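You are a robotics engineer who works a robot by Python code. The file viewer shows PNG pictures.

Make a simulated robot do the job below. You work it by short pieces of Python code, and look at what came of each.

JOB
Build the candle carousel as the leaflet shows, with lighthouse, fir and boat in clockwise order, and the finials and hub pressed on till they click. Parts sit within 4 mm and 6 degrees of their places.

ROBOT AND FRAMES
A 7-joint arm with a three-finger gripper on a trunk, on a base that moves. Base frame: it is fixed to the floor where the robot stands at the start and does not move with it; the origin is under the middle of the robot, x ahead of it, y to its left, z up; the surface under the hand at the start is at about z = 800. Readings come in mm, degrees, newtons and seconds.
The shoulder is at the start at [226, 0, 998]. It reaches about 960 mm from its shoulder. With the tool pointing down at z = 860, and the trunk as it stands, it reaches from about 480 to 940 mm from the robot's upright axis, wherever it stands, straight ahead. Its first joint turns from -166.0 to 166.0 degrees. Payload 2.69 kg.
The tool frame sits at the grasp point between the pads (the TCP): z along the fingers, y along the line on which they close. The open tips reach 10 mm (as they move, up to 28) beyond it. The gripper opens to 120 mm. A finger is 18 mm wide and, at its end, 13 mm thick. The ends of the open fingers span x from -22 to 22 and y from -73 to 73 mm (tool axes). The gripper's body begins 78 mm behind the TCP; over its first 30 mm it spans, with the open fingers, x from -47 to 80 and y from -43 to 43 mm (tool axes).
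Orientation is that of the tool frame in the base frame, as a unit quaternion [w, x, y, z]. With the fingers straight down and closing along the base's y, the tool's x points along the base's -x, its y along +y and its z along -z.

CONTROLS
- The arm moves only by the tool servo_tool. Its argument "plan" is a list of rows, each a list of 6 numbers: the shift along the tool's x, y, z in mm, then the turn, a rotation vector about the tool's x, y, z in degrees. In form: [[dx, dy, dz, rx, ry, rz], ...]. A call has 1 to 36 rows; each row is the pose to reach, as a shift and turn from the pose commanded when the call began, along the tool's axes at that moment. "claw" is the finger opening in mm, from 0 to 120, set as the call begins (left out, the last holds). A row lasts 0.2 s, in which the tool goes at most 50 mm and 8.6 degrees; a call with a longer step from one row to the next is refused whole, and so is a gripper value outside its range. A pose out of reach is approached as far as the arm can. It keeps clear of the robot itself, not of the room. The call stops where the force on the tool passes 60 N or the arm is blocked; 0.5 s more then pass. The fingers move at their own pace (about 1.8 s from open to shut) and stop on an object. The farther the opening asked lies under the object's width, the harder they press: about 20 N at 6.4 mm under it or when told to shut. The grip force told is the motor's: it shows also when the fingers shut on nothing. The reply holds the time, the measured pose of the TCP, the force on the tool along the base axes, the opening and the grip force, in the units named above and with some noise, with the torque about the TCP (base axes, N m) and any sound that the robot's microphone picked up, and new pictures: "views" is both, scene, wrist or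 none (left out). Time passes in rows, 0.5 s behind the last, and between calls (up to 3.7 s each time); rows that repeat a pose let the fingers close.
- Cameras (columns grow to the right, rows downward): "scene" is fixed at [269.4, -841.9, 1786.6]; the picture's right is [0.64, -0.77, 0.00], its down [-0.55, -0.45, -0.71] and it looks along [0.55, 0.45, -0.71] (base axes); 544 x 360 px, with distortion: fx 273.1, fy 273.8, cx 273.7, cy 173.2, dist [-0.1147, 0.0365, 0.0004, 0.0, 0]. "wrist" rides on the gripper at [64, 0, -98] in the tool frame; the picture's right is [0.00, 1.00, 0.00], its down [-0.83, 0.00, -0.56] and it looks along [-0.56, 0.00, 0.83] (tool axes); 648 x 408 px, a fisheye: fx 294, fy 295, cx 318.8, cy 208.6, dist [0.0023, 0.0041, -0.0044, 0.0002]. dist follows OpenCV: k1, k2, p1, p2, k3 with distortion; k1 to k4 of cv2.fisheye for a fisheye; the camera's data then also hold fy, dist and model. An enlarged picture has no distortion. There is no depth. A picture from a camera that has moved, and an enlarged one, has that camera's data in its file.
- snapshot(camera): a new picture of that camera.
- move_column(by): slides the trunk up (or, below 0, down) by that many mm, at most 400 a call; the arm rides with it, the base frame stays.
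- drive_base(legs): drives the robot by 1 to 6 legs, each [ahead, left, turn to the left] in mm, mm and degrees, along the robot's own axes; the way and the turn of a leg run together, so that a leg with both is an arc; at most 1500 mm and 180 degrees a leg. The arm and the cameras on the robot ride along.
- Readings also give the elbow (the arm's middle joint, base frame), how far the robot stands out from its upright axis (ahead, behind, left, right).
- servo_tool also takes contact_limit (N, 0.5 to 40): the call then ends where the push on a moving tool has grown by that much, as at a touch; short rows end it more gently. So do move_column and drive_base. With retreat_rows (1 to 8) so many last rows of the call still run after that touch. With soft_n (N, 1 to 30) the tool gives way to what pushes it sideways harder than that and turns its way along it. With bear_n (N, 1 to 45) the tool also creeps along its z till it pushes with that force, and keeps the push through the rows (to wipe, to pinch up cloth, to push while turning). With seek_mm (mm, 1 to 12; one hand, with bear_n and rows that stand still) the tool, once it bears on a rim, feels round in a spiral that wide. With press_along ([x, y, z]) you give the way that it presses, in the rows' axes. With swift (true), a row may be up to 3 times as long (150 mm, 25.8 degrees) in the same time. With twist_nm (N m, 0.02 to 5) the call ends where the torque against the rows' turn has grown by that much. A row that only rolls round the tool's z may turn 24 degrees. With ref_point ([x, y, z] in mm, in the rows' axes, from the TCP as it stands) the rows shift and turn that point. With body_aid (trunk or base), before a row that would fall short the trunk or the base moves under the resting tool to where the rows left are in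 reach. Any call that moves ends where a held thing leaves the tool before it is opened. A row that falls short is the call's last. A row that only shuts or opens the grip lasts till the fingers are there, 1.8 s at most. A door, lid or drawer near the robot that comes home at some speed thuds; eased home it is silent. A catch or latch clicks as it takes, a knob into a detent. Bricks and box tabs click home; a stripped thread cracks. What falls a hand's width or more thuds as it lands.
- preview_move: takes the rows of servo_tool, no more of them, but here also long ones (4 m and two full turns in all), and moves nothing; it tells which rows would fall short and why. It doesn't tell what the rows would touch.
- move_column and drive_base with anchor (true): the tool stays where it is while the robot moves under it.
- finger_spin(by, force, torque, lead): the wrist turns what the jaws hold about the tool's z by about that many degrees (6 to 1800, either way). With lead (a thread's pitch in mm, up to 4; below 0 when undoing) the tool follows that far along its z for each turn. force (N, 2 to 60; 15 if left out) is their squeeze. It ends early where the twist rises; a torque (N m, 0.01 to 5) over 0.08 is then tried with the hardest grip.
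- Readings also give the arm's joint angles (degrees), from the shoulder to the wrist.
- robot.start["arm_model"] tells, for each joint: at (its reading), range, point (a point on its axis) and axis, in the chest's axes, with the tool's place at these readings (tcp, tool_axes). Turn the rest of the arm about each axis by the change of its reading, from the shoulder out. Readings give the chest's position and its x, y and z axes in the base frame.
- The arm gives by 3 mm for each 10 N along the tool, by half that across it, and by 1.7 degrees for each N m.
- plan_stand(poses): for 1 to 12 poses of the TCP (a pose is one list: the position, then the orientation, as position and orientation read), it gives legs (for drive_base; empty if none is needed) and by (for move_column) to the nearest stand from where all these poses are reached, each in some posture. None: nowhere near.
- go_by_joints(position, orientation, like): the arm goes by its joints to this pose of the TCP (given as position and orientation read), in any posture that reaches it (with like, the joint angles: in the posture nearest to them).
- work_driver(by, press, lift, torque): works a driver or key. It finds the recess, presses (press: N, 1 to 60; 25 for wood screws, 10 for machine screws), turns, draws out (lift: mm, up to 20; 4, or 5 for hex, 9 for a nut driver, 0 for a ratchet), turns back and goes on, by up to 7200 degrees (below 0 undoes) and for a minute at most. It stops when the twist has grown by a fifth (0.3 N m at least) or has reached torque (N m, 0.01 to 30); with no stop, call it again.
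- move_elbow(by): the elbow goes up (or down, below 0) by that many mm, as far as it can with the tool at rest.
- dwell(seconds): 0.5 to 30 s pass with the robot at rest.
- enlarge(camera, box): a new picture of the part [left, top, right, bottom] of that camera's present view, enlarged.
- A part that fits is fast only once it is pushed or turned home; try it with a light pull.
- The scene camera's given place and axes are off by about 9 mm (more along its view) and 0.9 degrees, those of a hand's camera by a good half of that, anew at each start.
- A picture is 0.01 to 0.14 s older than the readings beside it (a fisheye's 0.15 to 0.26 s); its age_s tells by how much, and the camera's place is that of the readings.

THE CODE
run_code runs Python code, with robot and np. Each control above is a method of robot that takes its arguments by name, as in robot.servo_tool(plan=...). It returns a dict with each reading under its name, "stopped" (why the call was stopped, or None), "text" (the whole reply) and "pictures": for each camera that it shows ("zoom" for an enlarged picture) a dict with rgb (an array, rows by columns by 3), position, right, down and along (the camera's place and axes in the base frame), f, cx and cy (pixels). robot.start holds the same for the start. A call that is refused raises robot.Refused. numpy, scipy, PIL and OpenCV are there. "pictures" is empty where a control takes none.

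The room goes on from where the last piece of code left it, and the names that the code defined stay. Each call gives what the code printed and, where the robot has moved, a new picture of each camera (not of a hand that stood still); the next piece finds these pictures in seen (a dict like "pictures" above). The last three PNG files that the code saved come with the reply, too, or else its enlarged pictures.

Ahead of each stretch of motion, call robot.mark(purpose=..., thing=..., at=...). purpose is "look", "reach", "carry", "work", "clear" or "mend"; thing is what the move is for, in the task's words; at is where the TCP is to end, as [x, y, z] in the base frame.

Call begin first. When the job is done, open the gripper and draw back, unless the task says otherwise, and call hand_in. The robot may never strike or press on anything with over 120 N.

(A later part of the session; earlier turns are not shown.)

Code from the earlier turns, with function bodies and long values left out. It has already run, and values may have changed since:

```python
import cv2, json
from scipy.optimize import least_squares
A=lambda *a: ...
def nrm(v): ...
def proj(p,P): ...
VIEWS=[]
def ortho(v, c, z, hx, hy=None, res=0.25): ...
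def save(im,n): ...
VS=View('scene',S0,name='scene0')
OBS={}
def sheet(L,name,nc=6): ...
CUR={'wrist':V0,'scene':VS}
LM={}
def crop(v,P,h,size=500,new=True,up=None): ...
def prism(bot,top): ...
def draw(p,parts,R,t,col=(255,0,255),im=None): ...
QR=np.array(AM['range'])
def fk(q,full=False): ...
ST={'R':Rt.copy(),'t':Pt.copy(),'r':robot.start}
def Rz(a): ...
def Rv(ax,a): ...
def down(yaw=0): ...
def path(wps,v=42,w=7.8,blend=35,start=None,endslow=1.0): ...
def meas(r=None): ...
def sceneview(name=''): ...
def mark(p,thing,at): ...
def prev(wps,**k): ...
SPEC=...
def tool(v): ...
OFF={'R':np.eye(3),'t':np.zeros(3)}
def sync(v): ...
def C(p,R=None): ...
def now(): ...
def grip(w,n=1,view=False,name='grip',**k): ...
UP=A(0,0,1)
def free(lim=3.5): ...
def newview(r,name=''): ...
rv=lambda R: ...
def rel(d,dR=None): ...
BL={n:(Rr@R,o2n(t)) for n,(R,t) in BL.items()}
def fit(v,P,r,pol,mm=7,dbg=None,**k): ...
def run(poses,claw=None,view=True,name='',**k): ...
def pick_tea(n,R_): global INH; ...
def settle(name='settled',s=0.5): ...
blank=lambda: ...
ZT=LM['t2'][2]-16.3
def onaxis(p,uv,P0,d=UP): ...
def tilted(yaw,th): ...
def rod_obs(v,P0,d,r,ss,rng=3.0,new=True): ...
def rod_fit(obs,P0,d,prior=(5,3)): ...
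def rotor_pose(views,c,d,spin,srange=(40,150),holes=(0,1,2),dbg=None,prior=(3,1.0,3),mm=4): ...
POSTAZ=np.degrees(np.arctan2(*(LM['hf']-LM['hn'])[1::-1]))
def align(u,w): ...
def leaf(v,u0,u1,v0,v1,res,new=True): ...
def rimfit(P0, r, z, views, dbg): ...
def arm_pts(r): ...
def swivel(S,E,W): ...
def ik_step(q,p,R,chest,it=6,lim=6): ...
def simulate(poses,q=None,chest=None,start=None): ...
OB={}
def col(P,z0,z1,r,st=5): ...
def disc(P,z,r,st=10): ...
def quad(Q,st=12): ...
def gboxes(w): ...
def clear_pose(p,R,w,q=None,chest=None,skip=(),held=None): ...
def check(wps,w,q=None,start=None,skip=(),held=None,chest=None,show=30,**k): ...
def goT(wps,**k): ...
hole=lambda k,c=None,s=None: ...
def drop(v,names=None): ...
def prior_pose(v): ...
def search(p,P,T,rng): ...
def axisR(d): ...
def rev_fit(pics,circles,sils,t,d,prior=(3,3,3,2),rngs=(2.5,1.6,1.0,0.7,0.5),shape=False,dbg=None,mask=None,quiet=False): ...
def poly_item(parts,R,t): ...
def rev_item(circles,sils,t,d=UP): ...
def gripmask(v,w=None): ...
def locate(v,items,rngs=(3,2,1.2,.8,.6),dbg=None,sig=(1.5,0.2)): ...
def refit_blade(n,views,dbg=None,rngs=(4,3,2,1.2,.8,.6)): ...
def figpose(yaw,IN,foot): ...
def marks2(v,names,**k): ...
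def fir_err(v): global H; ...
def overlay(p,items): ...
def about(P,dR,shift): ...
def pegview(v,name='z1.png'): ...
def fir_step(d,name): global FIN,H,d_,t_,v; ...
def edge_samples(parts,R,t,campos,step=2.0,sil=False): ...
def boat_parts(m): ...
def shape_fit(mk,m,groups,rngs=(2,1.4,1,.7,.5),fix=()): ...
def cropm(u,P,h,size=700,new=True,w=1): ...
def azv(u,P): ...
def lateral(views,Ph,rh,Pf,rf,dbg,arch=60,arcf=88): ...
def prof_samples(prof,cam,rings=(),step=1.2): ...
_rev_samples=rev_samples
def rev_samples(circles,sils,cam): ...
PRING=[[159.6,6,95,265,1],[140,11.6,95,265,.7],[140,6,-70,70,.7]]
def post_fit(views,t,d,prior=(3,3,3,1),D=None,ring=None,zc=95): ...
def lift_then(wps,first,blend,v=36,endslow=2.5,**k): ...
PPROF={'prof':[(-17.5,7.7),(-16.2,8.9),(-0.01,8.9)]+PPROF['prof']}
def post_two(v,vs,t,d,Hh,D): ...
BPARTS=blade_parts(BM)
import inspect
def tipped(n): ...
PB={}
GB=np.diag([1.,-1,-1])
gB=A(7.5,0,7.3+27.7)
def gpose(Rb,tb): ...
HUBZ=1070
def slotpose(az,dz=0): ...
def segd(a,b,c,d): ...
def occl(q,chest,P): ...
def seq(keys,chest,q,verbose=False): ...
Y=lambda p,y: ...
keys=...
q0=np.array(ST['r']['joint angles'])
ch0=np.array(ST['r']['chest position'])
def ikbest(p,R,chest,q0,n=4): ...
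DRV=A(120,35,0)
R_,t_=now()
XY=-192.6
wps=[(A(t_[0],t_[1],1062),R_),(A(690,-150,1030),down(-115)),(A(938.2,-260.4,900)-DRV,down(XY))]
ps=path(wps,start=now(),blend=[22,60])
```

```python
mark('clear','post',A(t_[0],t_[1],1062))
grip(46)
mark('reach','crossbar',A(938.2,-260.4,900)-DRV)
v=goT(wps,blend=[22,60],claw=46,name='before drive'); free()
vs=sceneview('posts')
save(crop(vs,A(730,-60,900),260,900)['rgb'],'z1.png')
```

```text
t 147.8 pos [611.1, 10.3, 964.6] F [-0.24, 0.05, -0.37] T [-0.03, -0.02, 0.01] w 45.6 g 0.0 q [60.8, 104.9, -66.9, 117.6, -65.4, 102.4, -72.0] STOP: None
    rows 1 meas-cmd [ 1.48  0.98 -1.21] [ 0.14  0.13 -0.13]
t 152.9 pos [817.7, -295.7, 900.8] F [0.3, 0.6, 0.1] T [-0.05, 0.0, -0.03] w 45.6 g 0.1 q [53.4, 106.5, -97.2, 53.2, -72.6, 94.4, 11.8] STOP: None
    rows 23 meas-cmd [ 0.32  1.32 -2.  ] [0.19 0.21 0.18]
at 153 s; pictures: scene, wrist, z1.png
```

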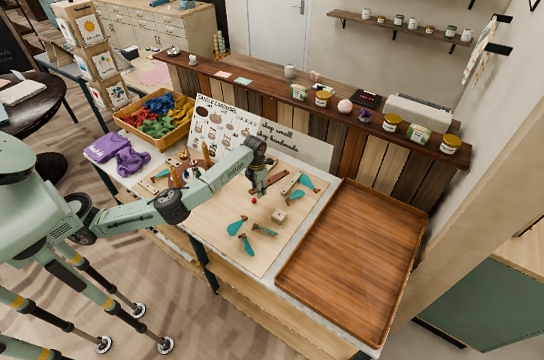

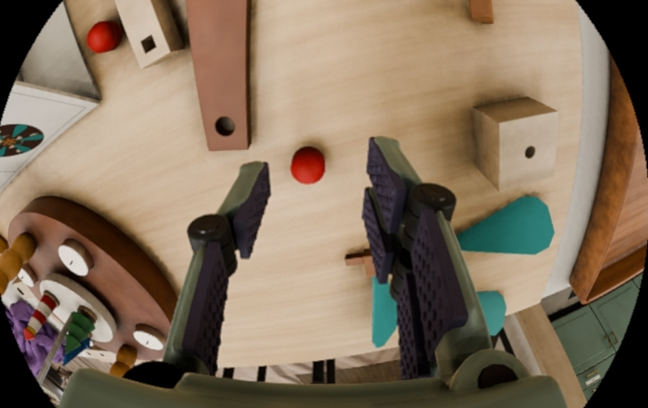

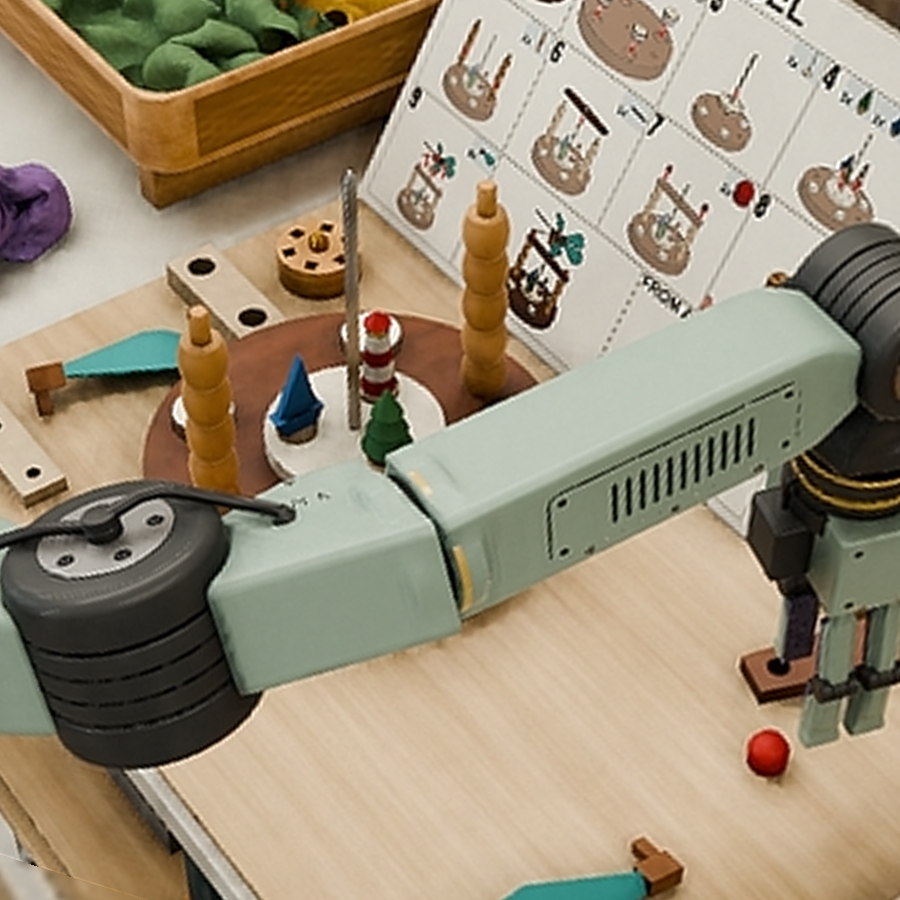

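```python
print(SPEC)
marks2(v,['x1','k1','tnr','tfr'],name='z1.png')
sync(v); VPRE=v
D=[crop(v,A(800,-285,820),22,500)['rgb'],crop(v,A(918,-178,820),24,500)['rgb'],crop(v,LM['x1'],30,500)['rgb'],crop(v,LM['k1'],35,500)['rgb'],crop(v,A(880,-248,815),45,500)['rgb'],crop(v,A(700,-330,820),60,500)['rgb']]
save(np.vstack([np.hstack(D[:3]),np.hstack(D[3:])]),'z2.png')
print(PPROF if len(PPROF)<30 else np.shape(PPROF),PRING)
```

```text
{'prof': [(-17.5, 7.7), (-16.2, 8.9), (-0.01, 8.9), (0, 11.6), (np.float64(1.0), np.float64(11.8911076378686)), (np.float64(2.0), np.float64(12.178554428286418)), (np.float64(3.0), np.float64(12.458725561083433)), (np.float64(4.0), np.float64(12.728097721705652)), (np.float64(5.0), np.float64(12.983283398939875)), (np.float64(6.0), np.float64(13.221073484832706)), (np.float64(7.0), np.float64(13.438477631085023)), (np.float64(8.0), np.float64(13.632761854416877)), (np.float64(9.0), np.float64(13.801482917993539)), (np.float64(10.0), np.float64(13.942519056546288)), (np.float64(11.0), np.float64(14.054096658801756)), (np.float64(12.0), np.float64(14.134812571672741)), (np.float64(13.0), np.float64(14.18365174572243)), (np.float64(14.0), np.float64(14.2)), (np.float64(15.0), np.float64(14.18365174572243)), (np.float64(16.0), np.float64(14.134812571672741)), (np.float64(17.0), np.float64(14.054096658801756)), (np.float64(18.0), np.float64(13.942519056546288)), (np.float64(19.0), np.float64(13.801482917993539)), (np.float64(20.0), np.float64(13.632761854416877)), (np.float64(21.0), np.float64(13.438477631085023)), (np.float64(22.0), np.float64(13.221073484832708)), (np.float64(23.0), np.float64(12.983283398939875)), (np.float64(24.0), np.float64(12.728097721705652)), (np.float64(25.0), np.float64(12.458725561083435)), (np.float64(26.0), np.float64(12.178554428286416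)), (np.float64(27.0), np.float64(11.8911076378686)), (np.float64(28.0), np.float64(11.6)), (np.float64(29.0), np.float64(11.8911076378686)), (np.float64(30.0), np.float64(12.178554428286418)), (np.float64(31.0), np.float64(12.458725561083433)), (np.float64(32.0), np.float64(12.728097721705652)), (np.float64(33.0), np.float64(12.983283398939875)), (np.float64(34.0), np.float64(13.221073484832706)), (np.float64(35.0), np.float64(13.438477631085023)), (np.float64(36.0), np.float64(13.632761854416877)), (np.float64(37.0), np.float64(13.801482917993539)), (np.float64(38.0), np.float64(13.942519056546288)), (np.float64(39.0), np.float64(14.054096658801756)), (np.float64(40.0), np.float64(14.134812571672741)), (np.float64(41.0), np.float64(14.18365174572243)), (np.float64(42.0), np.float64(14.2)), (np.float64(43.0), np.float64(14.18365174572243)), (np.float64(44.0), np.float64(14.134812571672741)), (np.float64(45.0), np.float64(14.054096658801756)), (np.float64(46.0), np.float64(13.942519056546288)), (np.float64(47.0), np.float64(13.801482917993539)), (np.float64(48.0), np.float64(13.632761854416877)), (np.float64(49.0), np.float64(13.438477631085023)), (np.float64(50.0), np.float64(13.221073484832708)), (np.float64(51.0), np.float64(12.983283398939875)), (np.float64(52.0), np.float64(12.728097721705652)), (np.float64(53.0), np.float64(12.458725561083435)), (np.float64(54.0), np.float64(12.178554428286416)), (np.float64(55.0), np.float64(11.8911076378686)), (np.float64(56.0), np.float64(11.6)), (np.float64(57.0), np.float64(11.8911076378686)), (np.float64(58.0), np.float64(12.178554428286418)), (np.float64(59.0), np.float64(12.458725561083433)), (np.float64(60.0), np.float64(12.728097721705652)), (np.float64(61.0), np.float64(12.983283398939875)), (np.float64(62.0), np.float64(13.221073484832706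)), (np.float64(63.0), np.float64(13.438477631085023)), (np.float64(64.0), np.float64(13.632761854416877)), (np.float64(65.0), np.float64(13.801482917993539)), (np.float64(66.0), np.float64(13.942519056546288)), (np.float64(67.0), np.float64(14.054096658801756)), (np.float64(68.0), np.float64(14.134812571672741)), (np.float64(69.0), np.float64(14.18365174572243)), (np.float64(70.0), np.float64(14.2)), (np.float64(71.0), np.float64(14.18365174572243)), (np.float64(72.0), np.float64(14.134812571672741)), (np.float64(73.0), np.float64(14.054096658801756)), (np.float64(74.0), np.float64(13.942519056546288)), (np.float64(75.0), np.float64(13.801482917993539)), (np.float64(76.0), np.float64(13.632761854416877)), (np.float64(77.0), np.float64(13.438477631085023)), (np.float64(78.0), np.float64(13.221073484832708)), (np.float64(79.0), np.float64(12.983283398939875)), (np.float64(80.0), np.float64(12.728097721705652)), (np.float64(81.0), np.float64(12.458725561083435)), (np.float64(82.0), np.float64(12.178554428286416)), (np.float64(83.0), np.float64(11.8911076378686)), (np.float64(84.0), np.float64(11.6)), (np.float64(85.0), np.float64(11.8911076378686)), (np.float64(86.0), np.float64(12.178554428286418)), (np.float64(87.0), np.float64(12.458725561083433)), (np.float64(88.0), np.float64(12.728097721705652)), (np.float64(89.0), np.float64(12.983283398939875)), (np.float64(90.0), np.float64(13.221073484832706)), (np.float64(91.0), np.float64(13.438477631085023)), (np.float64(92.0), np.float64(13.632761854416877)), (np.float64(93.0), np.float64(13.801482917993539)), (np.float64(94.0), np.float64(13.942519056546288)), (np.float64(95.0), np.float64(14.054096658801756)), (np.float64(96.0), np.float64(14.134812571672741)), (np.float64(97.0), np.float64(14.18365174572243)), (np.float64(98.0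), np.float64(14.2)), (np.float64(99.0), np.float64(14.18365174572243)), (np.float64(100.0), np.float64(14.134812571672741)), (np.float64(101.0), np.float64(14.054096658801756)), (np.float64(102.0), np.float64(13.942519056546288)), (np.float64(103.0), np.float64(13.801482917993539)), (np.float64(104.0), np.float64(13.632761854416877)), (np.float64(105.0), np.float64(13.438477631085023)), (np.float64(106.0), np.float64(13.221073484832708)), (np.float64(107.0), np.float64(12.983283398939875)), (np.float64(108.0), np.float64(12.728097721705652)), (np.float64(109.0), np.float64(12.458725561083435)), (np.float64(110.0), np.float64(12.178554428286416)), (np.float64(111.0), np.float64(11.8911076378686)), (np.float64(112.0), np.float64(11.6)), (np.float64(113.0), np.float64(11.8911076378686)), (np.float64(114.0), np.float64(12.178554428286418)), (np.float64(115.0), np.float64(12.458725561083433)), (np.float64(116.0), np.float64(12.728097721705652)), (np.float64(117.0), np.float64(12.983283398939875)), (np.float64(118.0), np.float64(13.221073484832706)), (np.float64(119.0), np.float64(13.438477631085023)), (np.float64(120.0), np.float64(13.632761854416877)), (np.float64(121.0), np.float64(13.801482917993539)), (np.float64(122.0), np.float64(13.942519056546288)), (np.float64(123.0), np.float64(14.054096658801756)), (np.float64(124.0), np.float64(14.134812571672741)), (np.float64(125.0), np.float64(14.18365174572243)), (np.float64(126.0), np.float64(14.2)), (np.float64(127.0), np.float64(14.18365174572243)), (np.float64(128.0), np.float64(14.134812571672741)), (np.float64(129.0), np.float64(14.054096658801756)), (np.float64(130.0), np.float64(13.942519056546288)), (np.float64(131.0), np.float64(13.801482917993539)), (np.float64(132.0), np.float64(13.632761854416877)), (np.float64(133.0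), np.float64(13.438477631085023)), (np.float64(134.0), np.float64(13.221073484832708)), (np.float64(135.0), np.float64(12.983283398939875)), (np.float64(136.0), np.float64(12.728097721705652)), (np.float64(137.0), np.float64(12.458725561083435)), (np.float64(138.0), np.float64(12.178554428286416)), (np.float64(139.0), np.float64(11.8911076378686)), (140, 11.6), (140.01, 6), (159.6, 6), (161, 4.8)]} [[159.6, 6, 95, 265, 1], [140, 11.6, 95, 265, 0.7], [140, 6, -70, 70, 0.7]]
at 153 s; pictures: z1.png, z2.png
```

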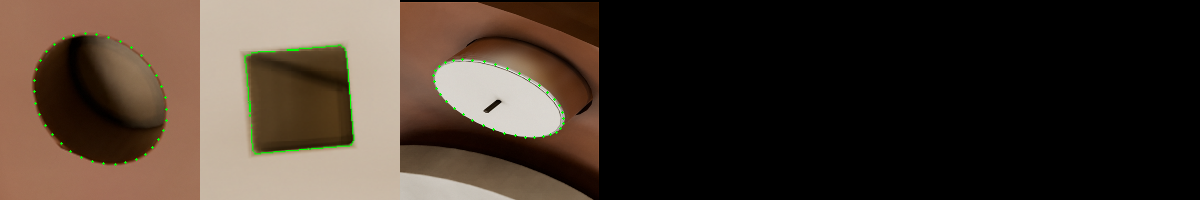

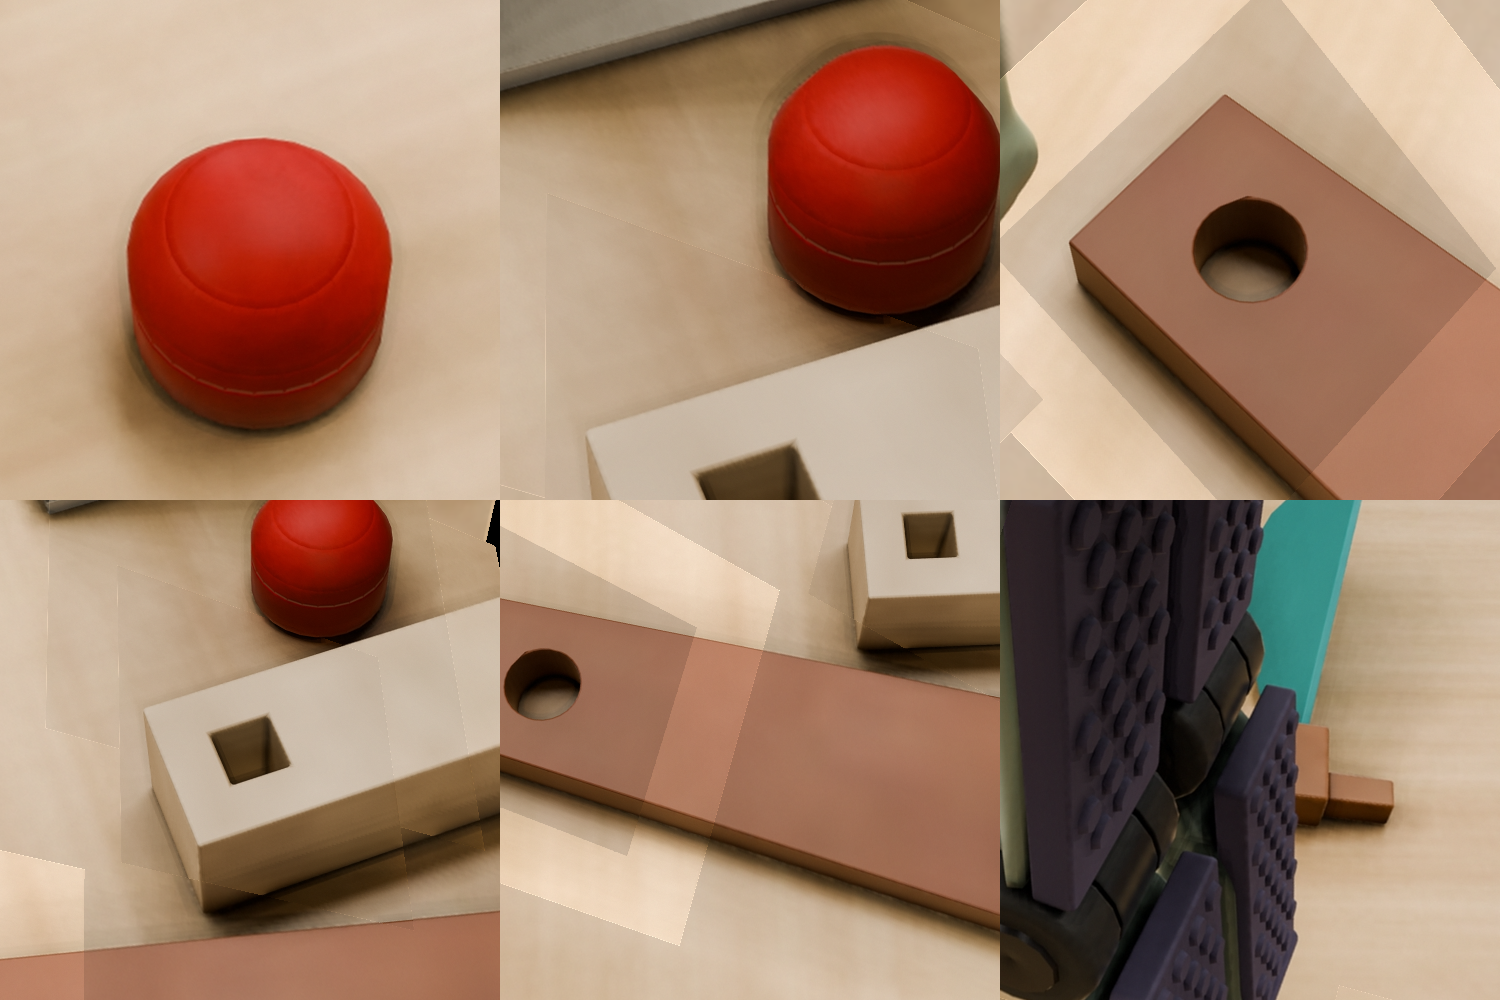

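```python
print(v.d,OFF['t'],[n for i,n in OBS if i==v.id]); print(SPEC)
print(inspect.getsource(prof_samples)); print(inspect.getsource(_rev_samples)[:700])
for P in (A(800,-285,820),A(930,-176,820)): crop(v,P,20,300); crop(vs,P,24,300)
vq=[u for u in VIEWS if u.name=='ctx'][0]
```

```text
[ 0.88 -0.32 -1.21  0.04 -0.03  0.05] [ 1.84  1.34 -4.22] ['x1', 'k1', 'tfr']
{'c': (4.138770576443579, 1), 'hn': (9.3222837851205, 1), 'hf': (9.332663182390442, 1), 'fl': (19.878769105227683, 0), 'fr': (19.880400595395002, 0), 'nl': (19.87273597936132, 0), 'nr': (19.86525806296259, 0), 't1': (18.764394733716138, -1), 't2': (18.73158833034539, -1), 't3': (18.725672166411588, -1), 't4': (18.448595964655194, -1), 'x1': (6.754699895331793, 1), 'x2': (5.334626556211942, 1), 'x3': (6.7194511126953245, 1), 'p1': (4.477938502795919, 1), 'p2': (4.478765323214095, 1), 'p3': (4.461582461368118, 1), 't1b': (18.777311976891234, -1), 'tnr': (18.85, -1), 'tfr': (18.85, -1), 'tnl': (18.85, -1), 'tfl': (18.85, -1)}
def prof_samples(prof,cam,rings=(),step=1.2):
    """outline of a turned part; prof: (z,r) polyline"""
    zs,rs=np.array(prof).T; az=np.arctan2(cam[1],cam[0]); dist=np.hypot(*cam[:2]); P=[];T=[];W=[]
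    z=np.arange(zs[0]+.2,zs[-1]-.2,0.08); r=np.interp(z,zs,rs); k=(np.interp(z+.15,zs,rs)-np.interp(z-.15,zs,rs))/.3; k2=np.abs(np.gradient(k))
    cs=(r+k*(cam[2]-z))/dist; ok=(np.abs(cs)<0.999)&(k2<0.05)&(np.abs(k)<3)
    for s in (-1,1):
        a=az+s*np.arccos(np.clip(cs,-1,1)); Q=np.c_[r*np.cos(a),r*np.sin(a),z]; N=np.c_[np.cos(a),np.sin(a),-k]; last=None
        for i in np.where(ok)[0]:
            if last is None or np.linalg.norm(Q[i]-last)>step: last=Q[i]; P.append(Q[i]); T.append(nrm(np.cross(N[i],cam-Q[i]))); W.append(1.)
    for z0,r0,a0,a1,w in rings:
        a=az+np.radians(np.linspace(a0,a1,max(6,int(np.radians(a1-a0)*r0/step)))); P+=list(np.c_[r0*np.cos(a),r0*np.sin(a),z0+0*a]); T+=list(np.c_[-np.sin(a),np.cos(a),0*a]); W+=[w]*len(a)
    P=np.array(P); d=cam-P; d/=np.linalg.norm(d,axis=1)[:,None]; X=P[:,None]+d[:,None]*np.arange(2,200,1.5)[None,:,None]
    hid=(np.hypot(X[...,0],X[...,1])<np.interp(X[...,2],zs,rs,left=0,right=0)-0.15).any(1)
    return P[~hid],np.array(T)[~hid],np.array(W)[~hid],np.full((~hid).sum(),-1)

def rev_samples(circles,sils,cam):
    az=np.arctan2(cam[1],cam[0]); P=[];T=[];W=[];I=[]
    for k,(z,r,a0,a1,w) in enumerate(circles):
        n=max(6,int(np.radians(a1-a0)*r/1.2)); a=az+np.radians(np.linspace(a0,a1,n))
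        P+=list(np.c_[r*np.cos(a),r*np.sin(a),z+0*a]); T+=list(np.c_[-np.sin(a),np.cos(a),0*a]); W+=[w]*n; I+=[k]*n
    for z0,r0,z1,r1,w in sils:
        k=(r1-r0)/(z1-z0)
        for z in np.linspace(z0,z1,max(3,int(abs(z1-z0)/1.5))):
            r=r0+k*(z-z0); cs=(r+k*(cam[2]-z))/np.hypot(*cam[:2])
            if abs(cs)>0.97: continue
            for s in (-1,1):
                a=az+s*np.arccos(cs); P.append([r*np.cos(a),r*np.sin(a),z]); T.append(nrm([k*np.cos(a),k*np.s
at 153 s; pictures: 799_zoom.png, 800_zoom.png, 801_zoom.png
```

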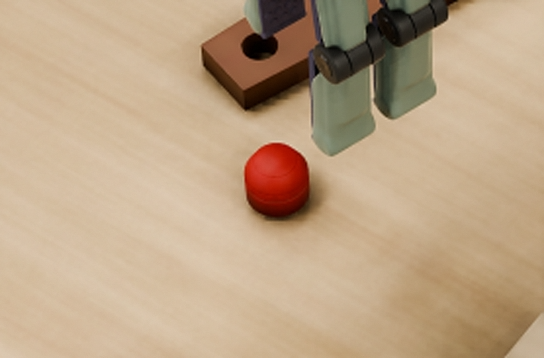

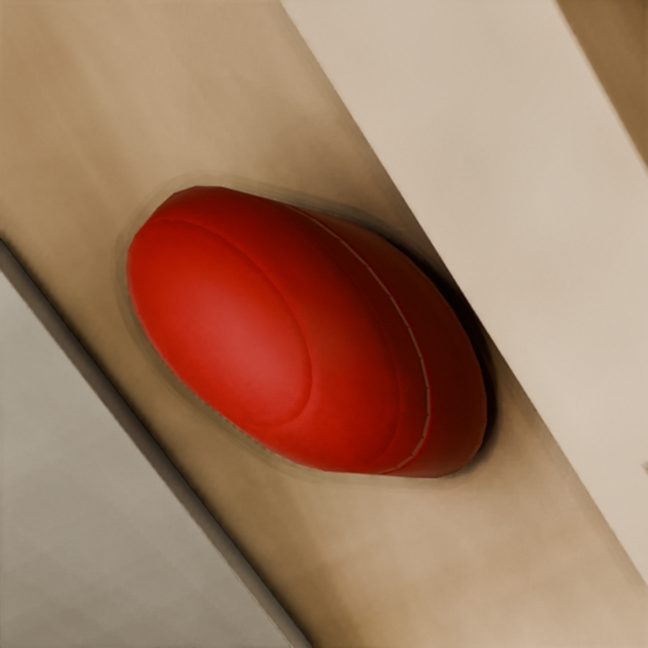

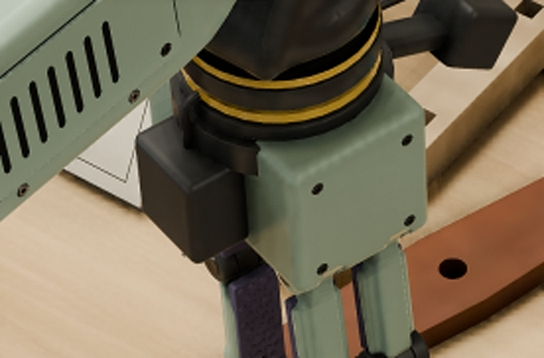

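```python
D=[]
FC=[[0,11.5,-75,75,1],[10.5,11.5,-60,60,.6],[14.5,11.5,-60,60,.5],[21.5,7.6,-80,80,.6]]
def fsil(c): return [(0,c[0][1],c[2][0],c[2][1],1),(c[2][0],c[2][1],c[3][0],c[3][1],1)]
FIN={'a':A(928,-176.5,ZT),'b':A(799,-286,ZT)}
pics=[crop(v,FIN['b']+A(0,0,11),20,600),crop(vs,FIN['b']+A(0,0,11),20,600)]
t,d=rev_fit(pics,FC[:1],fsil(FC),FIN['b'],UP,prior=(4,4,0.2,0.05),rngs=(4,2.5,1.5,1,.7))
for k in range(2): t,d,FC=rev_fit(pics,FC,fsil(FC),t,UP,prior=(4,4,0.05,0.05),shape=True,rngs=(1.5,1,.7),dbg=D if k else None)
FIN['b']=t; print(np.round(FC,2))
pics=[crop(v,FIN['a']+A(0,0,11),20,600)]
t,d=rev_fit(pics,FC,fsil(FC),FIN['a'],UP,prior=(4,4,0.05,0.05),rngs=(4,2.5,1.5,1,.7),dbg=D); FIN['a']=t
save(np.hstack(D),'z1.png')
```

```text
rev [ 801.26 -284.58  809.05] tilt [-0.  0.] rms 0.13
  rev [ 802.04 -284.8   809.05] tilt [0. 0.] rms 0.093
  rev [ 802.08 -284.78  809.05] tilt [0. 0.] rms 0.106
[[  1.46  11.26 -75.    75.     1.  ]
 [ 11.23  11.88 -60.    60.     0.6 ]
 [ 18.52  14.28 -60.    60.     0.5 ]
 [ 20.43   7.99 -80.    80.     0.6 ]]
  rev [ 929.06 -176.83  809.04] tilt [ 0. -0.] rms 0.115
at 153 s; pictures: z1.png
```

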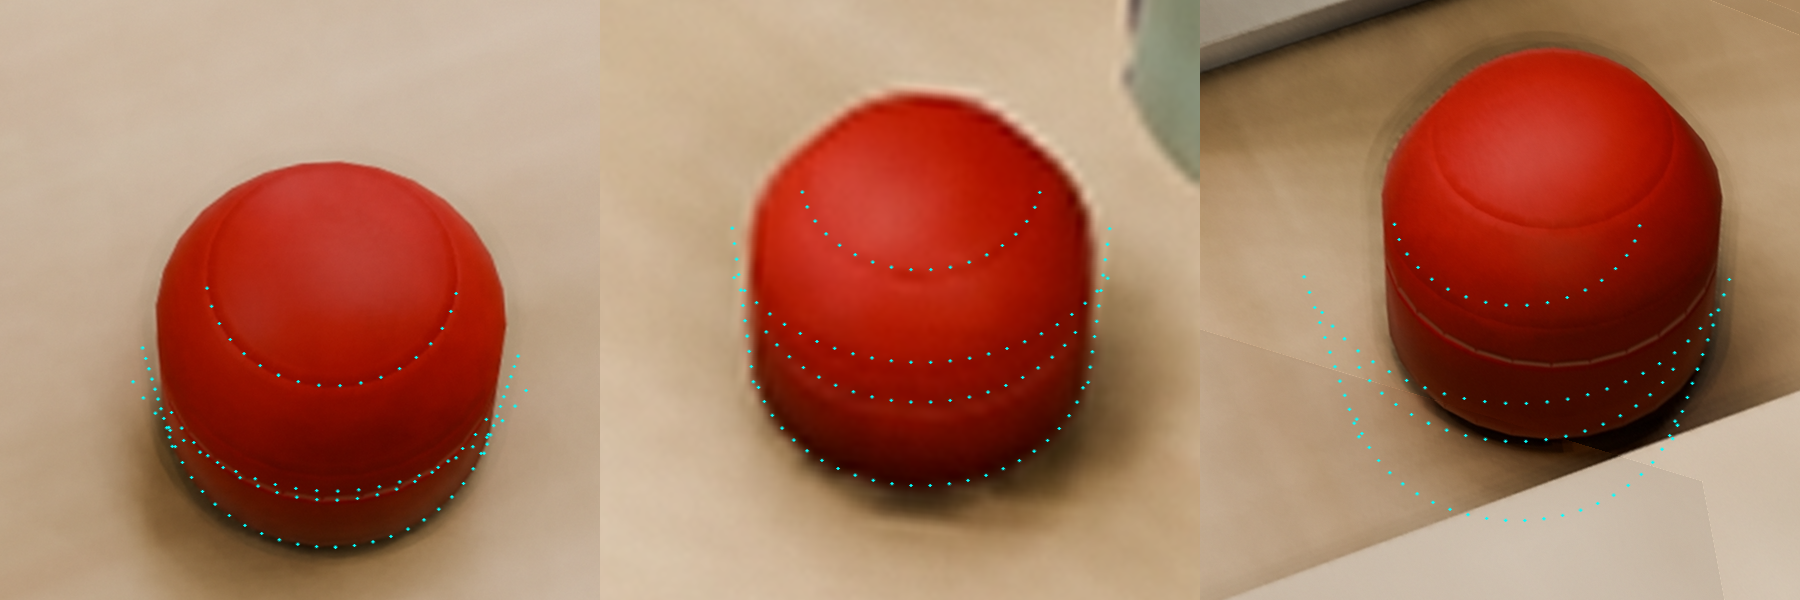

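```python
def redmask(p):
    f=cv2.GaussianBlur(p['rgb'].astype(np.float32),(0,0),1.2)+6; m=(f[...,1]/f[...,0]<0.42).astype(np.uint8)
    n,lab,stt,cen=cv2.connectedComponentsWithStats(m); k=1+stt[1:,4].argmax(); return lab==k
TH=np.radians(np.arange(0,360,6)); NN=np.c_[np.cos(TH),np.sin(TH)]; AA=np.radians(np.arange(0,360,3))
def supp(p): ys,xs=np.nonzero(redmask(p)); return (np.c_[xs,ys]@NN.T).max(0)+0.5
def ringpts(pr): return np.concatenate([np.c_[r*np.cos(AA),r*np.sin(AA),z+0*AA] for z,r in pr])
def fprof(s): return [(0,s[0]),(s[1],s[0]),(s[2],s[3]),(s[4],s[5])]
FIN['a']=A(932,-172,ZT)
obs=[('b',crop(v,FIN['b']+A(0,0,11),20,600),1),('b',crop(vs,FIN['b']+A(0,0,11),20,600),.5),('a',crop(v,FIN['a']+A(0,0,11),20,600),1),('a',crop(vq,FIN['a']+A(0,0,11),20,600),.1)]
SU=[supp(p) for _,p,_ in obs]
def g(x):
    P=ringpts(fprof(x[4:])); c={'a':A(x[0],x[1],ZT),'b':A(x[2],x[3],ZT)}
    return np.concatenate([((proj(p,P+c[n])@NN.T).max(0)-s)/15*w for (n,p,w),s in zip(obs,SU)])
so=least_squares(g,np.r_[FIN['a'][:2],FIN['b'][:2],11.3,14,20,8,24,3],loss='soft_l1',f_scale=.15); x=so.x; print(x.round(2),np.sqrt((so.fun**2).mean()))
FIN={'a':A(x[0],x[1],ZT),'b':A(x[2],x[3],ZT)}; FP=fprof(x[4:]); D=[]
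for n,p,w in obs:
    im=p['rgb'].copy()
    for q in proj(p,ringpts(FP)[::2]+FIN[n]): cv2.circle(im,(int(q[0]*16),int(q[1]*16)),16,(0,255,255),-1,cv2.LINE_AA,4)
    D.append(cv2.resize(im,(450,450)))
save(np.hstack(D),'z1.png')
```

```text
[ 933.72 -171.01  801.74 -284.79   10.82   14.62   19.26    8.1    24.      3.  ] 0.22515052145490574
at 153 s; pictures: z1.png
```

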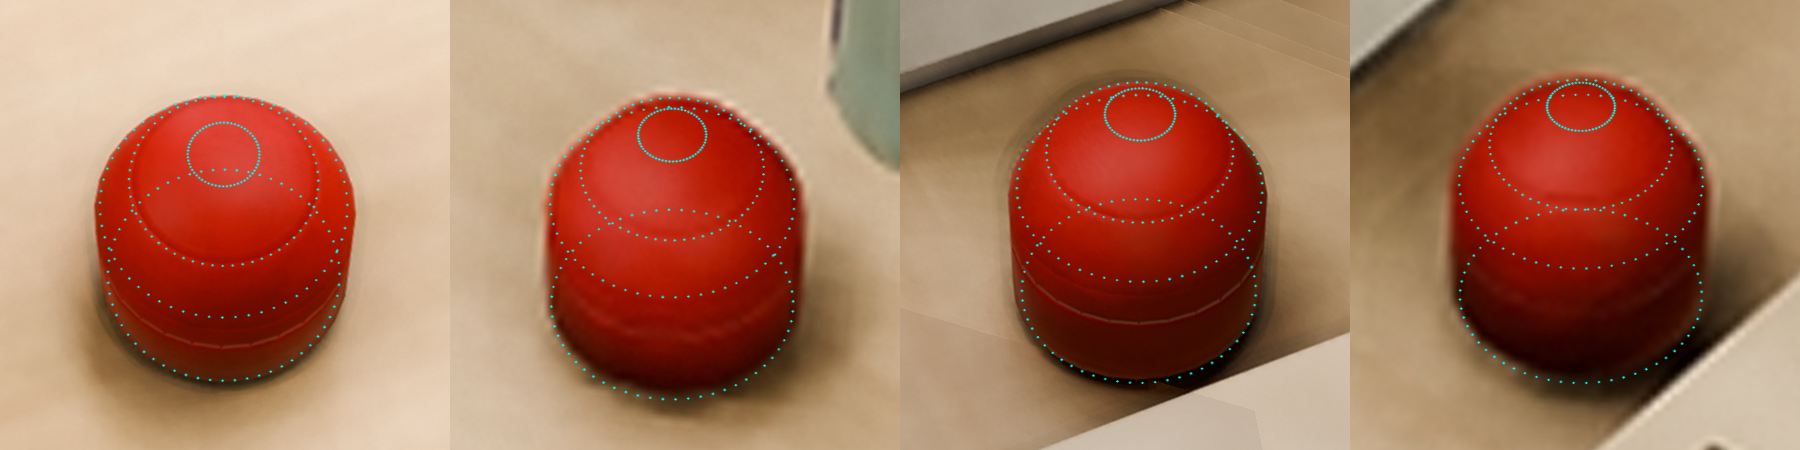

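```python
mark('reach','crossbar',A(938.2,-260.4,900))
r0=ST['r']; Rm0,tm0=meas(r0)
r=robot.drive_base(legs=[[120.,35.,0.]]); print(r['text'])
```

```text
clock: 154.4
position: [937.8, -259.4, 900.6]
orientation: [0.001, 0.994, -0.107, 0.0]
wrist_force: [-0.1, -0.3, 0.0]
torque: [-0.03, 0.04, 0.01]
gripper_width: 45.6
grip_force: 0.0
joint angles: [53.5, 106.5, -97.1, 53.3, -72.7, 94.3, 11.7]
elbow: [581.3, -222.4, 1097.5]
trunk travel left (down, up): [-576.0, 37.0]
robot x, y, heading: [122.2, 36.6, 0.1]
stands out: [906.0, 306.0, 306.0, 351.0]
chest position: [245.1, 33.9, 999.7]
chest axes: [[1.0, 0.0019, -0.0004], [-0.0019, 1.0, 0.0], [0.0003, 0.0, 1.0]]
at 154 s; pictures: scene, wrist
```

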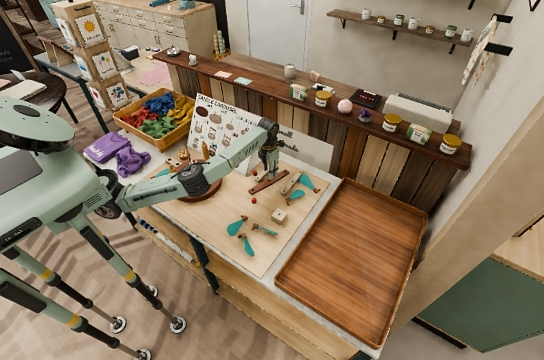

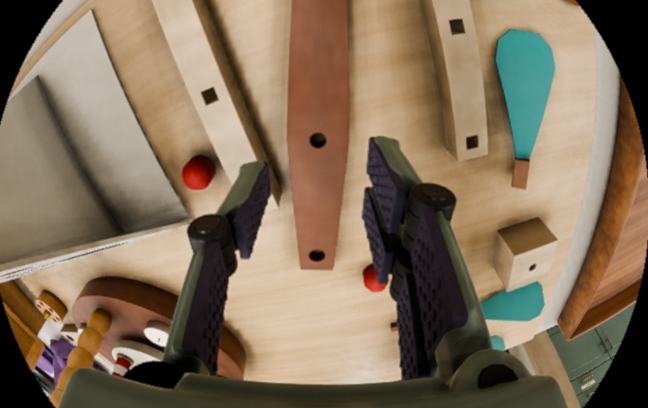

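```python
ST['r']=r; Rm,tm=meas(r); ST['t']=ST['t']+(tm-tm0); ST['R']=Rm@Rm0.T@ST['R']
rr=dict(r); rr['pictures']=robot.snapshot(camera='wrist')['pictures']; CUR['scene']=None
v=newview(rr,'xb hover'); VXH=v
print('prior tool',tool(v)[1])
marks2(v,['k2','k4','k5','x2','x1'],name='z1.png'); sync(v)
print('yaw',np.degrees(np.arctan2(-tool(v)[0][1,0],-tool(v)[0][0,0])),'z',tool(v)[0][:,2])
for P,h in ((A(938,-260,818),40),(A(980,-270,818),40),(A(890,-250,818),40),(A(935,-215,825),30),(FIN['a']+A(0,0,11),20),(A(900,-150,812),40),(A(960,-135,812),40),(A(935,-416,822),70),(A(960,-400,822),40)): crop(v,P,h,200)
im=ortho(v,A(940,-230,0),820.6,120,110,0.2); save(im,'z2.png')
```

```text
prior tool [ 939.33 -259.38  898.39]
  pnp ['k2', 'k4', 'k5', 'x2', 'x1'] [] d [ 0.24 -2.23  0.31 -0.    0.04  0.01] res [0.03 0.06 0.05 0.03 0.02]
  vis tool [ 938.73 -260.85  899.95] off [ 1.25 -0.12 -2.65] [0.12 0.28 0.39]
yaw 167.9144707163459 z [-0. -0. -1.]
at 154 s; pictures: z1.png, z2.png
```

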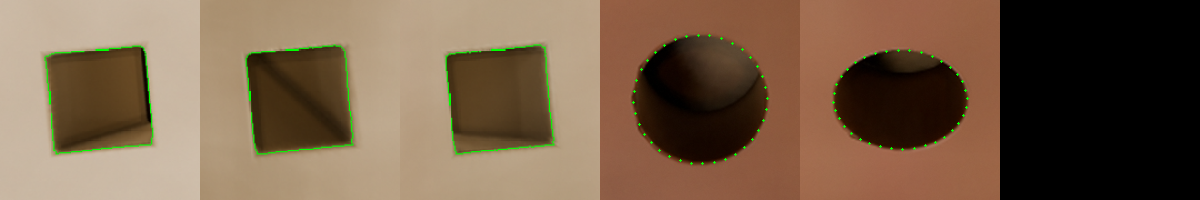

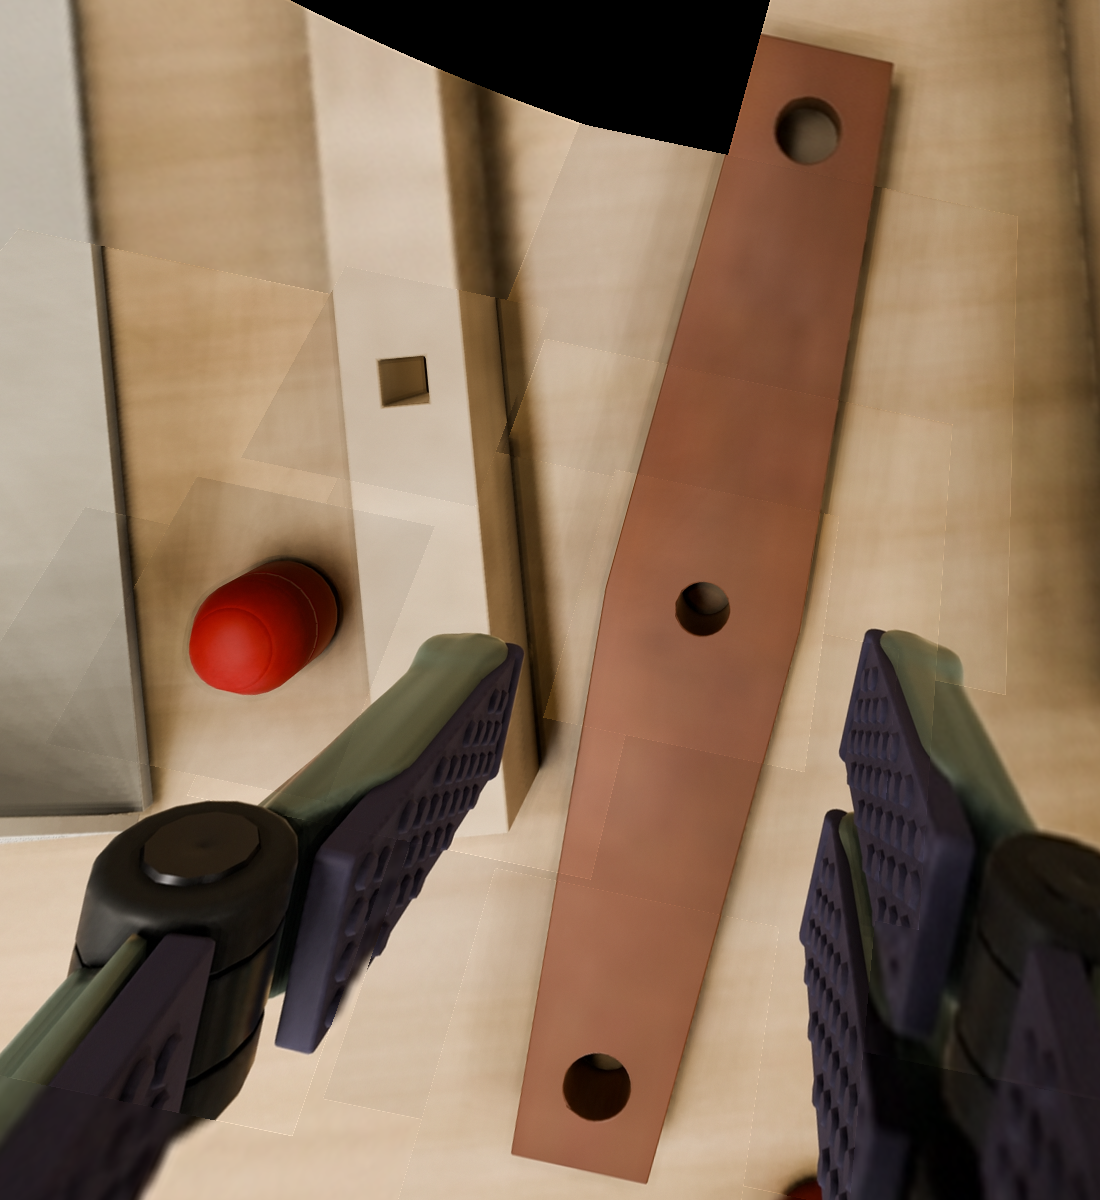

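```python
XAZ=np.degrees(np.arctan2(*(LM['x3']-LM['x1'])[[1,0]])); XC=(LM['x1']+LM['x2']+LM['x3'])/3; print(XAZ,XC)
nL=A(-np.sin(np.radians(XAZ)),np.cos(np.radians(XAZ)),0)
Pg=A(XC[0],XC[1],838.4)-0.3*nL; Rg=down(XAZ+180)
mark('reach','crossbar',Pg)
v=goT([(Pg+A(0,0,35),Rg),(Pg,Rg)],v=12,blend=8,contact_limit=6,hold=1,name='xb at')
marks2(v,['k2','k4','k5','x2','x1'],name='z1.png'); sync(v)
```

```text
-12.54750610970208 [ 938.11 -260.5   820.57]
t 157.6 pos [937.8, -259.1, 837.2] F [-0.2, 0.8, -1.0] T [0.02, -0.01, -0.02] w 45.6 g 0.2 q [55.2, 102.4, -99.2, 57.9, -74.8, 89.0, 14.4] STOP: None
    rows 8 meas-cmd [ 1.    1.57 -3.85] [0.   0.29 0.08]
  pnp ['k2', 'k4', 'k5', 'x2'] [] d [ 0.9   0.86 -1.56 -0.06 -0.09  0.01] res [0.05 0.02 0.04 0.04]
  vis tool [ 938.64 -259.71  836.88] off [ 1.84  0.96 -4.17] [0.03 0.33 0.32]
at 158 s; pictures: scene, wrist, z1.png
```

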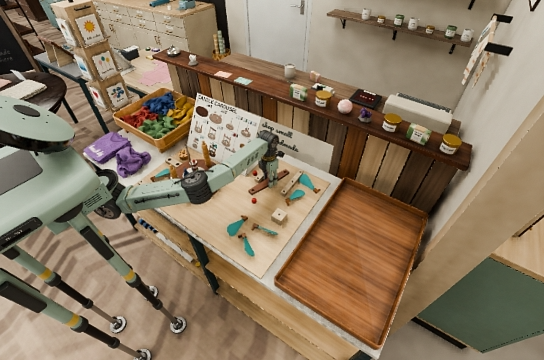

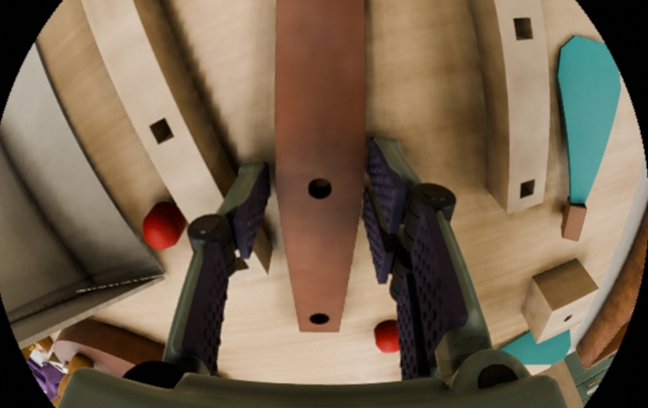

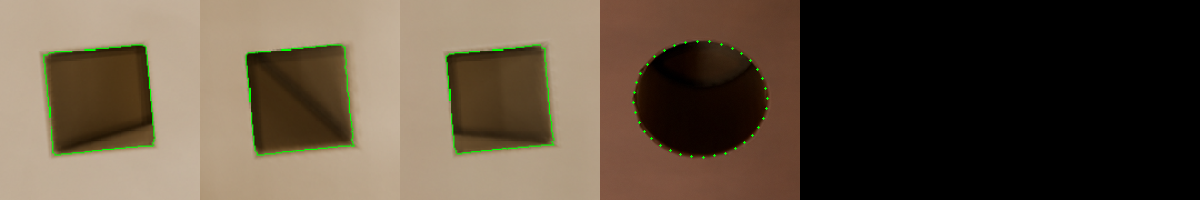

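```python
VXA=v
for P,h in ((FIN['a']+A(0,0,11),20),(A(935,-416,822),70),(A(975,-420,822),40),(A(895,-411,822),30)): crop(v,P,h,200)
v=run([rel([0,-0.4,0.7])]*6,claw=30,name='xb grip')
marks2(v,['k2','k4','k5']); sync(v)
D=[]
for n in ('x2','x1'): P,rr,res=fit(v,LM[n],SPEC[n][0],1,4,dbg=D); print(n,P-LM[n],rr,res)
sheet(D,'z1.png')
```

```text
t 159.3 pos [938.4, -259.2, 838.9] F [-0.14, 0.22, 0.03] T [0.0, -0.01, -0.01] w 39.5 g 19.0 q [55.1, 102.3, -99.2, 57.5, -74.8, 89.0, 14.2] STOP: None
    rows 6 meas-cmd [ 1.6   1.87 -2.85] [-0.11  0.3   0.08]
  pnp ['k2', 'k4', 'k5'] [] d [ 0.54 -0.13  0.03 -0.03 -0.01  0.03] res [0.03 0.04 0.05]
  vis tool [ 939.35 -260.12  837.31] off [ 2.55  0.95 -4.45] [-0.08  0.3   0.35]
x2 [0.95 0.48 0.  ] 5.454174632395675 0.038263945905240515
x1 [1.34 0.31 0.  ] 6.7086546072920346 0.026568387929003734
at 159 s; pictures: scene, wrist, z1.png
```

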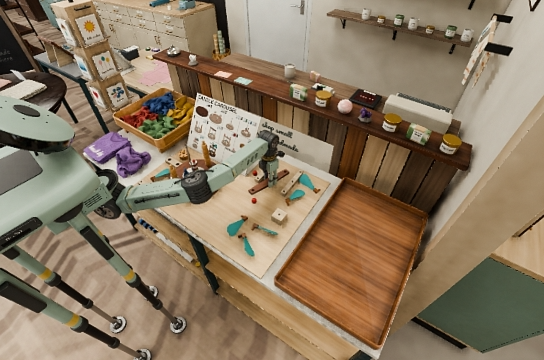

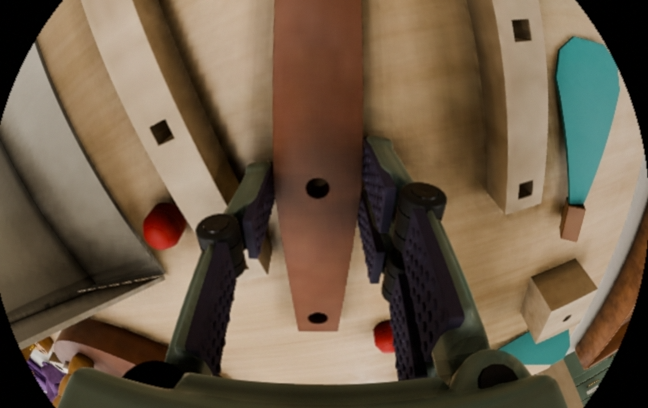

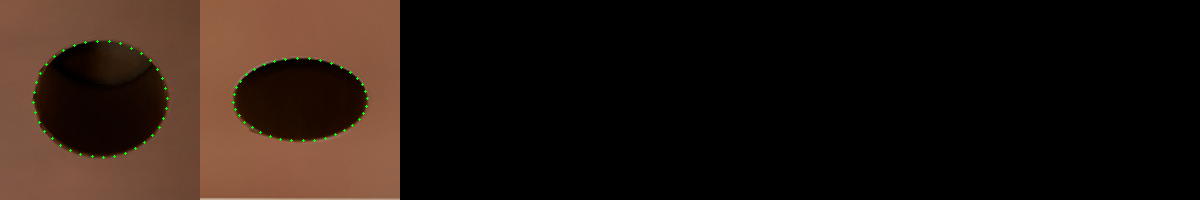

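```python
def xmk(m):
    L,a,b,h=m['L'],m['a'],m['b'],m['h']; o=np.array([(-L,-a),(0,-b),(L,-a),(L,a),(0,b),(-L,a)])
    return [prism(np.c_[o,np.full(6,-h)],np.c_[o,np.zeros(6)])]
XM=dict(L=114.6,a=13.95,b=19.9,h=11.6); Rx=Rz(XAZ); tx=XC.copy()
pics=[cropm(u,XC+Rx@A(s,0,-4),45,600,new=False) for u,s in ((VXH,0),(VXH,75),(VXH,-80),(VPRE,-90),(VPRE,-40))]
G=[[pics,Rx,tx]]; XM=shape_fit(xmk,XM,G); XP=xmk(XM); print(G[0][2],rv(G[0][1]))
XH=np.linalg.norm(LM['x3']-LM['x1'])/2; print('hole half pitch',XH,'posts',np.linalg.norm(LM['hf']-LM['hn'])/2)
P2,_,_=fit(v,LM['x2'],SPEC['x2'][0],1,4); P1,_,_=fit(v,LM['x1'],SPEC['x1'][0],1,4)
Rb=Rz(np.degrees(np.arctan2(*(P2-P1)[[1,0]]))); Rt,tt=tool(v); XG=(Rt.T@Rb,Rt.T@(P2-tt)); print('in hand',XG[1],rv(XG[0]@np.diag([1,-1,-1.])))
def toolfor(Ro,to,G): R=Ro@G[0].T; return to-R@G[1],R
s=np.linspace(-108,108,28); HELD=np.concatenate([np.c_[(np.c_[s,sg*(np.interp(abs(s),[0,114],[20,14])-6),0*s-6])@XG[0].T+XG[1],0*s+7] for sg in(-1,1)])
OB['rack1']=np.c_[np.linspace(LM['k1'],LM['k3'],16)-A(0,0,11),np.full(16,14)]; OB['rack2']=np.c_[np.linspace(LM['k4'],LM['k6'],16)-A(0,0,11),np.full(16,14)]
OB['fa']=col(FIN['a'],ZT+6,ZT+13,11.5,3); OB['fb']=col(FIN['b'],ZT+6,ZT+13,11.5,3)
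Pt,Rt2=toolfor(Rz(POSTAZ),A(709.5,19.1,1057+7+XM['h']),XG); print(Pt)
R_,t_=now()
wps=[(t_+A(0,0,50),R_),(A(825,-185,1075),down(-184)),(Pt+A(14,-26,18),Rt2),(Pt,Rt2)]
check(wps,39.5,held=HELD,skip=('rack1','table'),blend=[20,90,20],show=70,v=36)
prev([C(*w) for w in wps],blend=[20,90,20],v=36)
save(np.hstack([cv2.resize(draw(p,XP,G[0][1],G[0][2]),(380,380)) for p in pics]),'z1.png')
```

```text
rms 0.028 {'L': 114.77, 'a': 13.91, 'b': 19.94, 'h': 11.62}
[ 938.31 -260.45  820.69] [ -0.78   0.07 -12.49]
hole half pitch 97.79054051394519 posts 97.98180550264432
in hand [-0.24 -0.17 16.76] [ 0.2  -0.02 -0.15]
[ 709.74   19.01 1092.38]
 rows 17 err 0.1 q [ 70. 124. -60. 106. -48. 104.  46.] margin [ 91.   0.  48.  41.  89.   8. 126.] maxstep 5.0 elbow [ 471. -228. 1216.]
    {'held': (12, 'spindle', 16), 'finger': (17, 'spindle', 15), 'knuckle': (46, 'fa', 0), 'link': (60, 'fa', 0)}
17 every row is in reach
at 159 s; pictures: scene, wrist, z1.png
```

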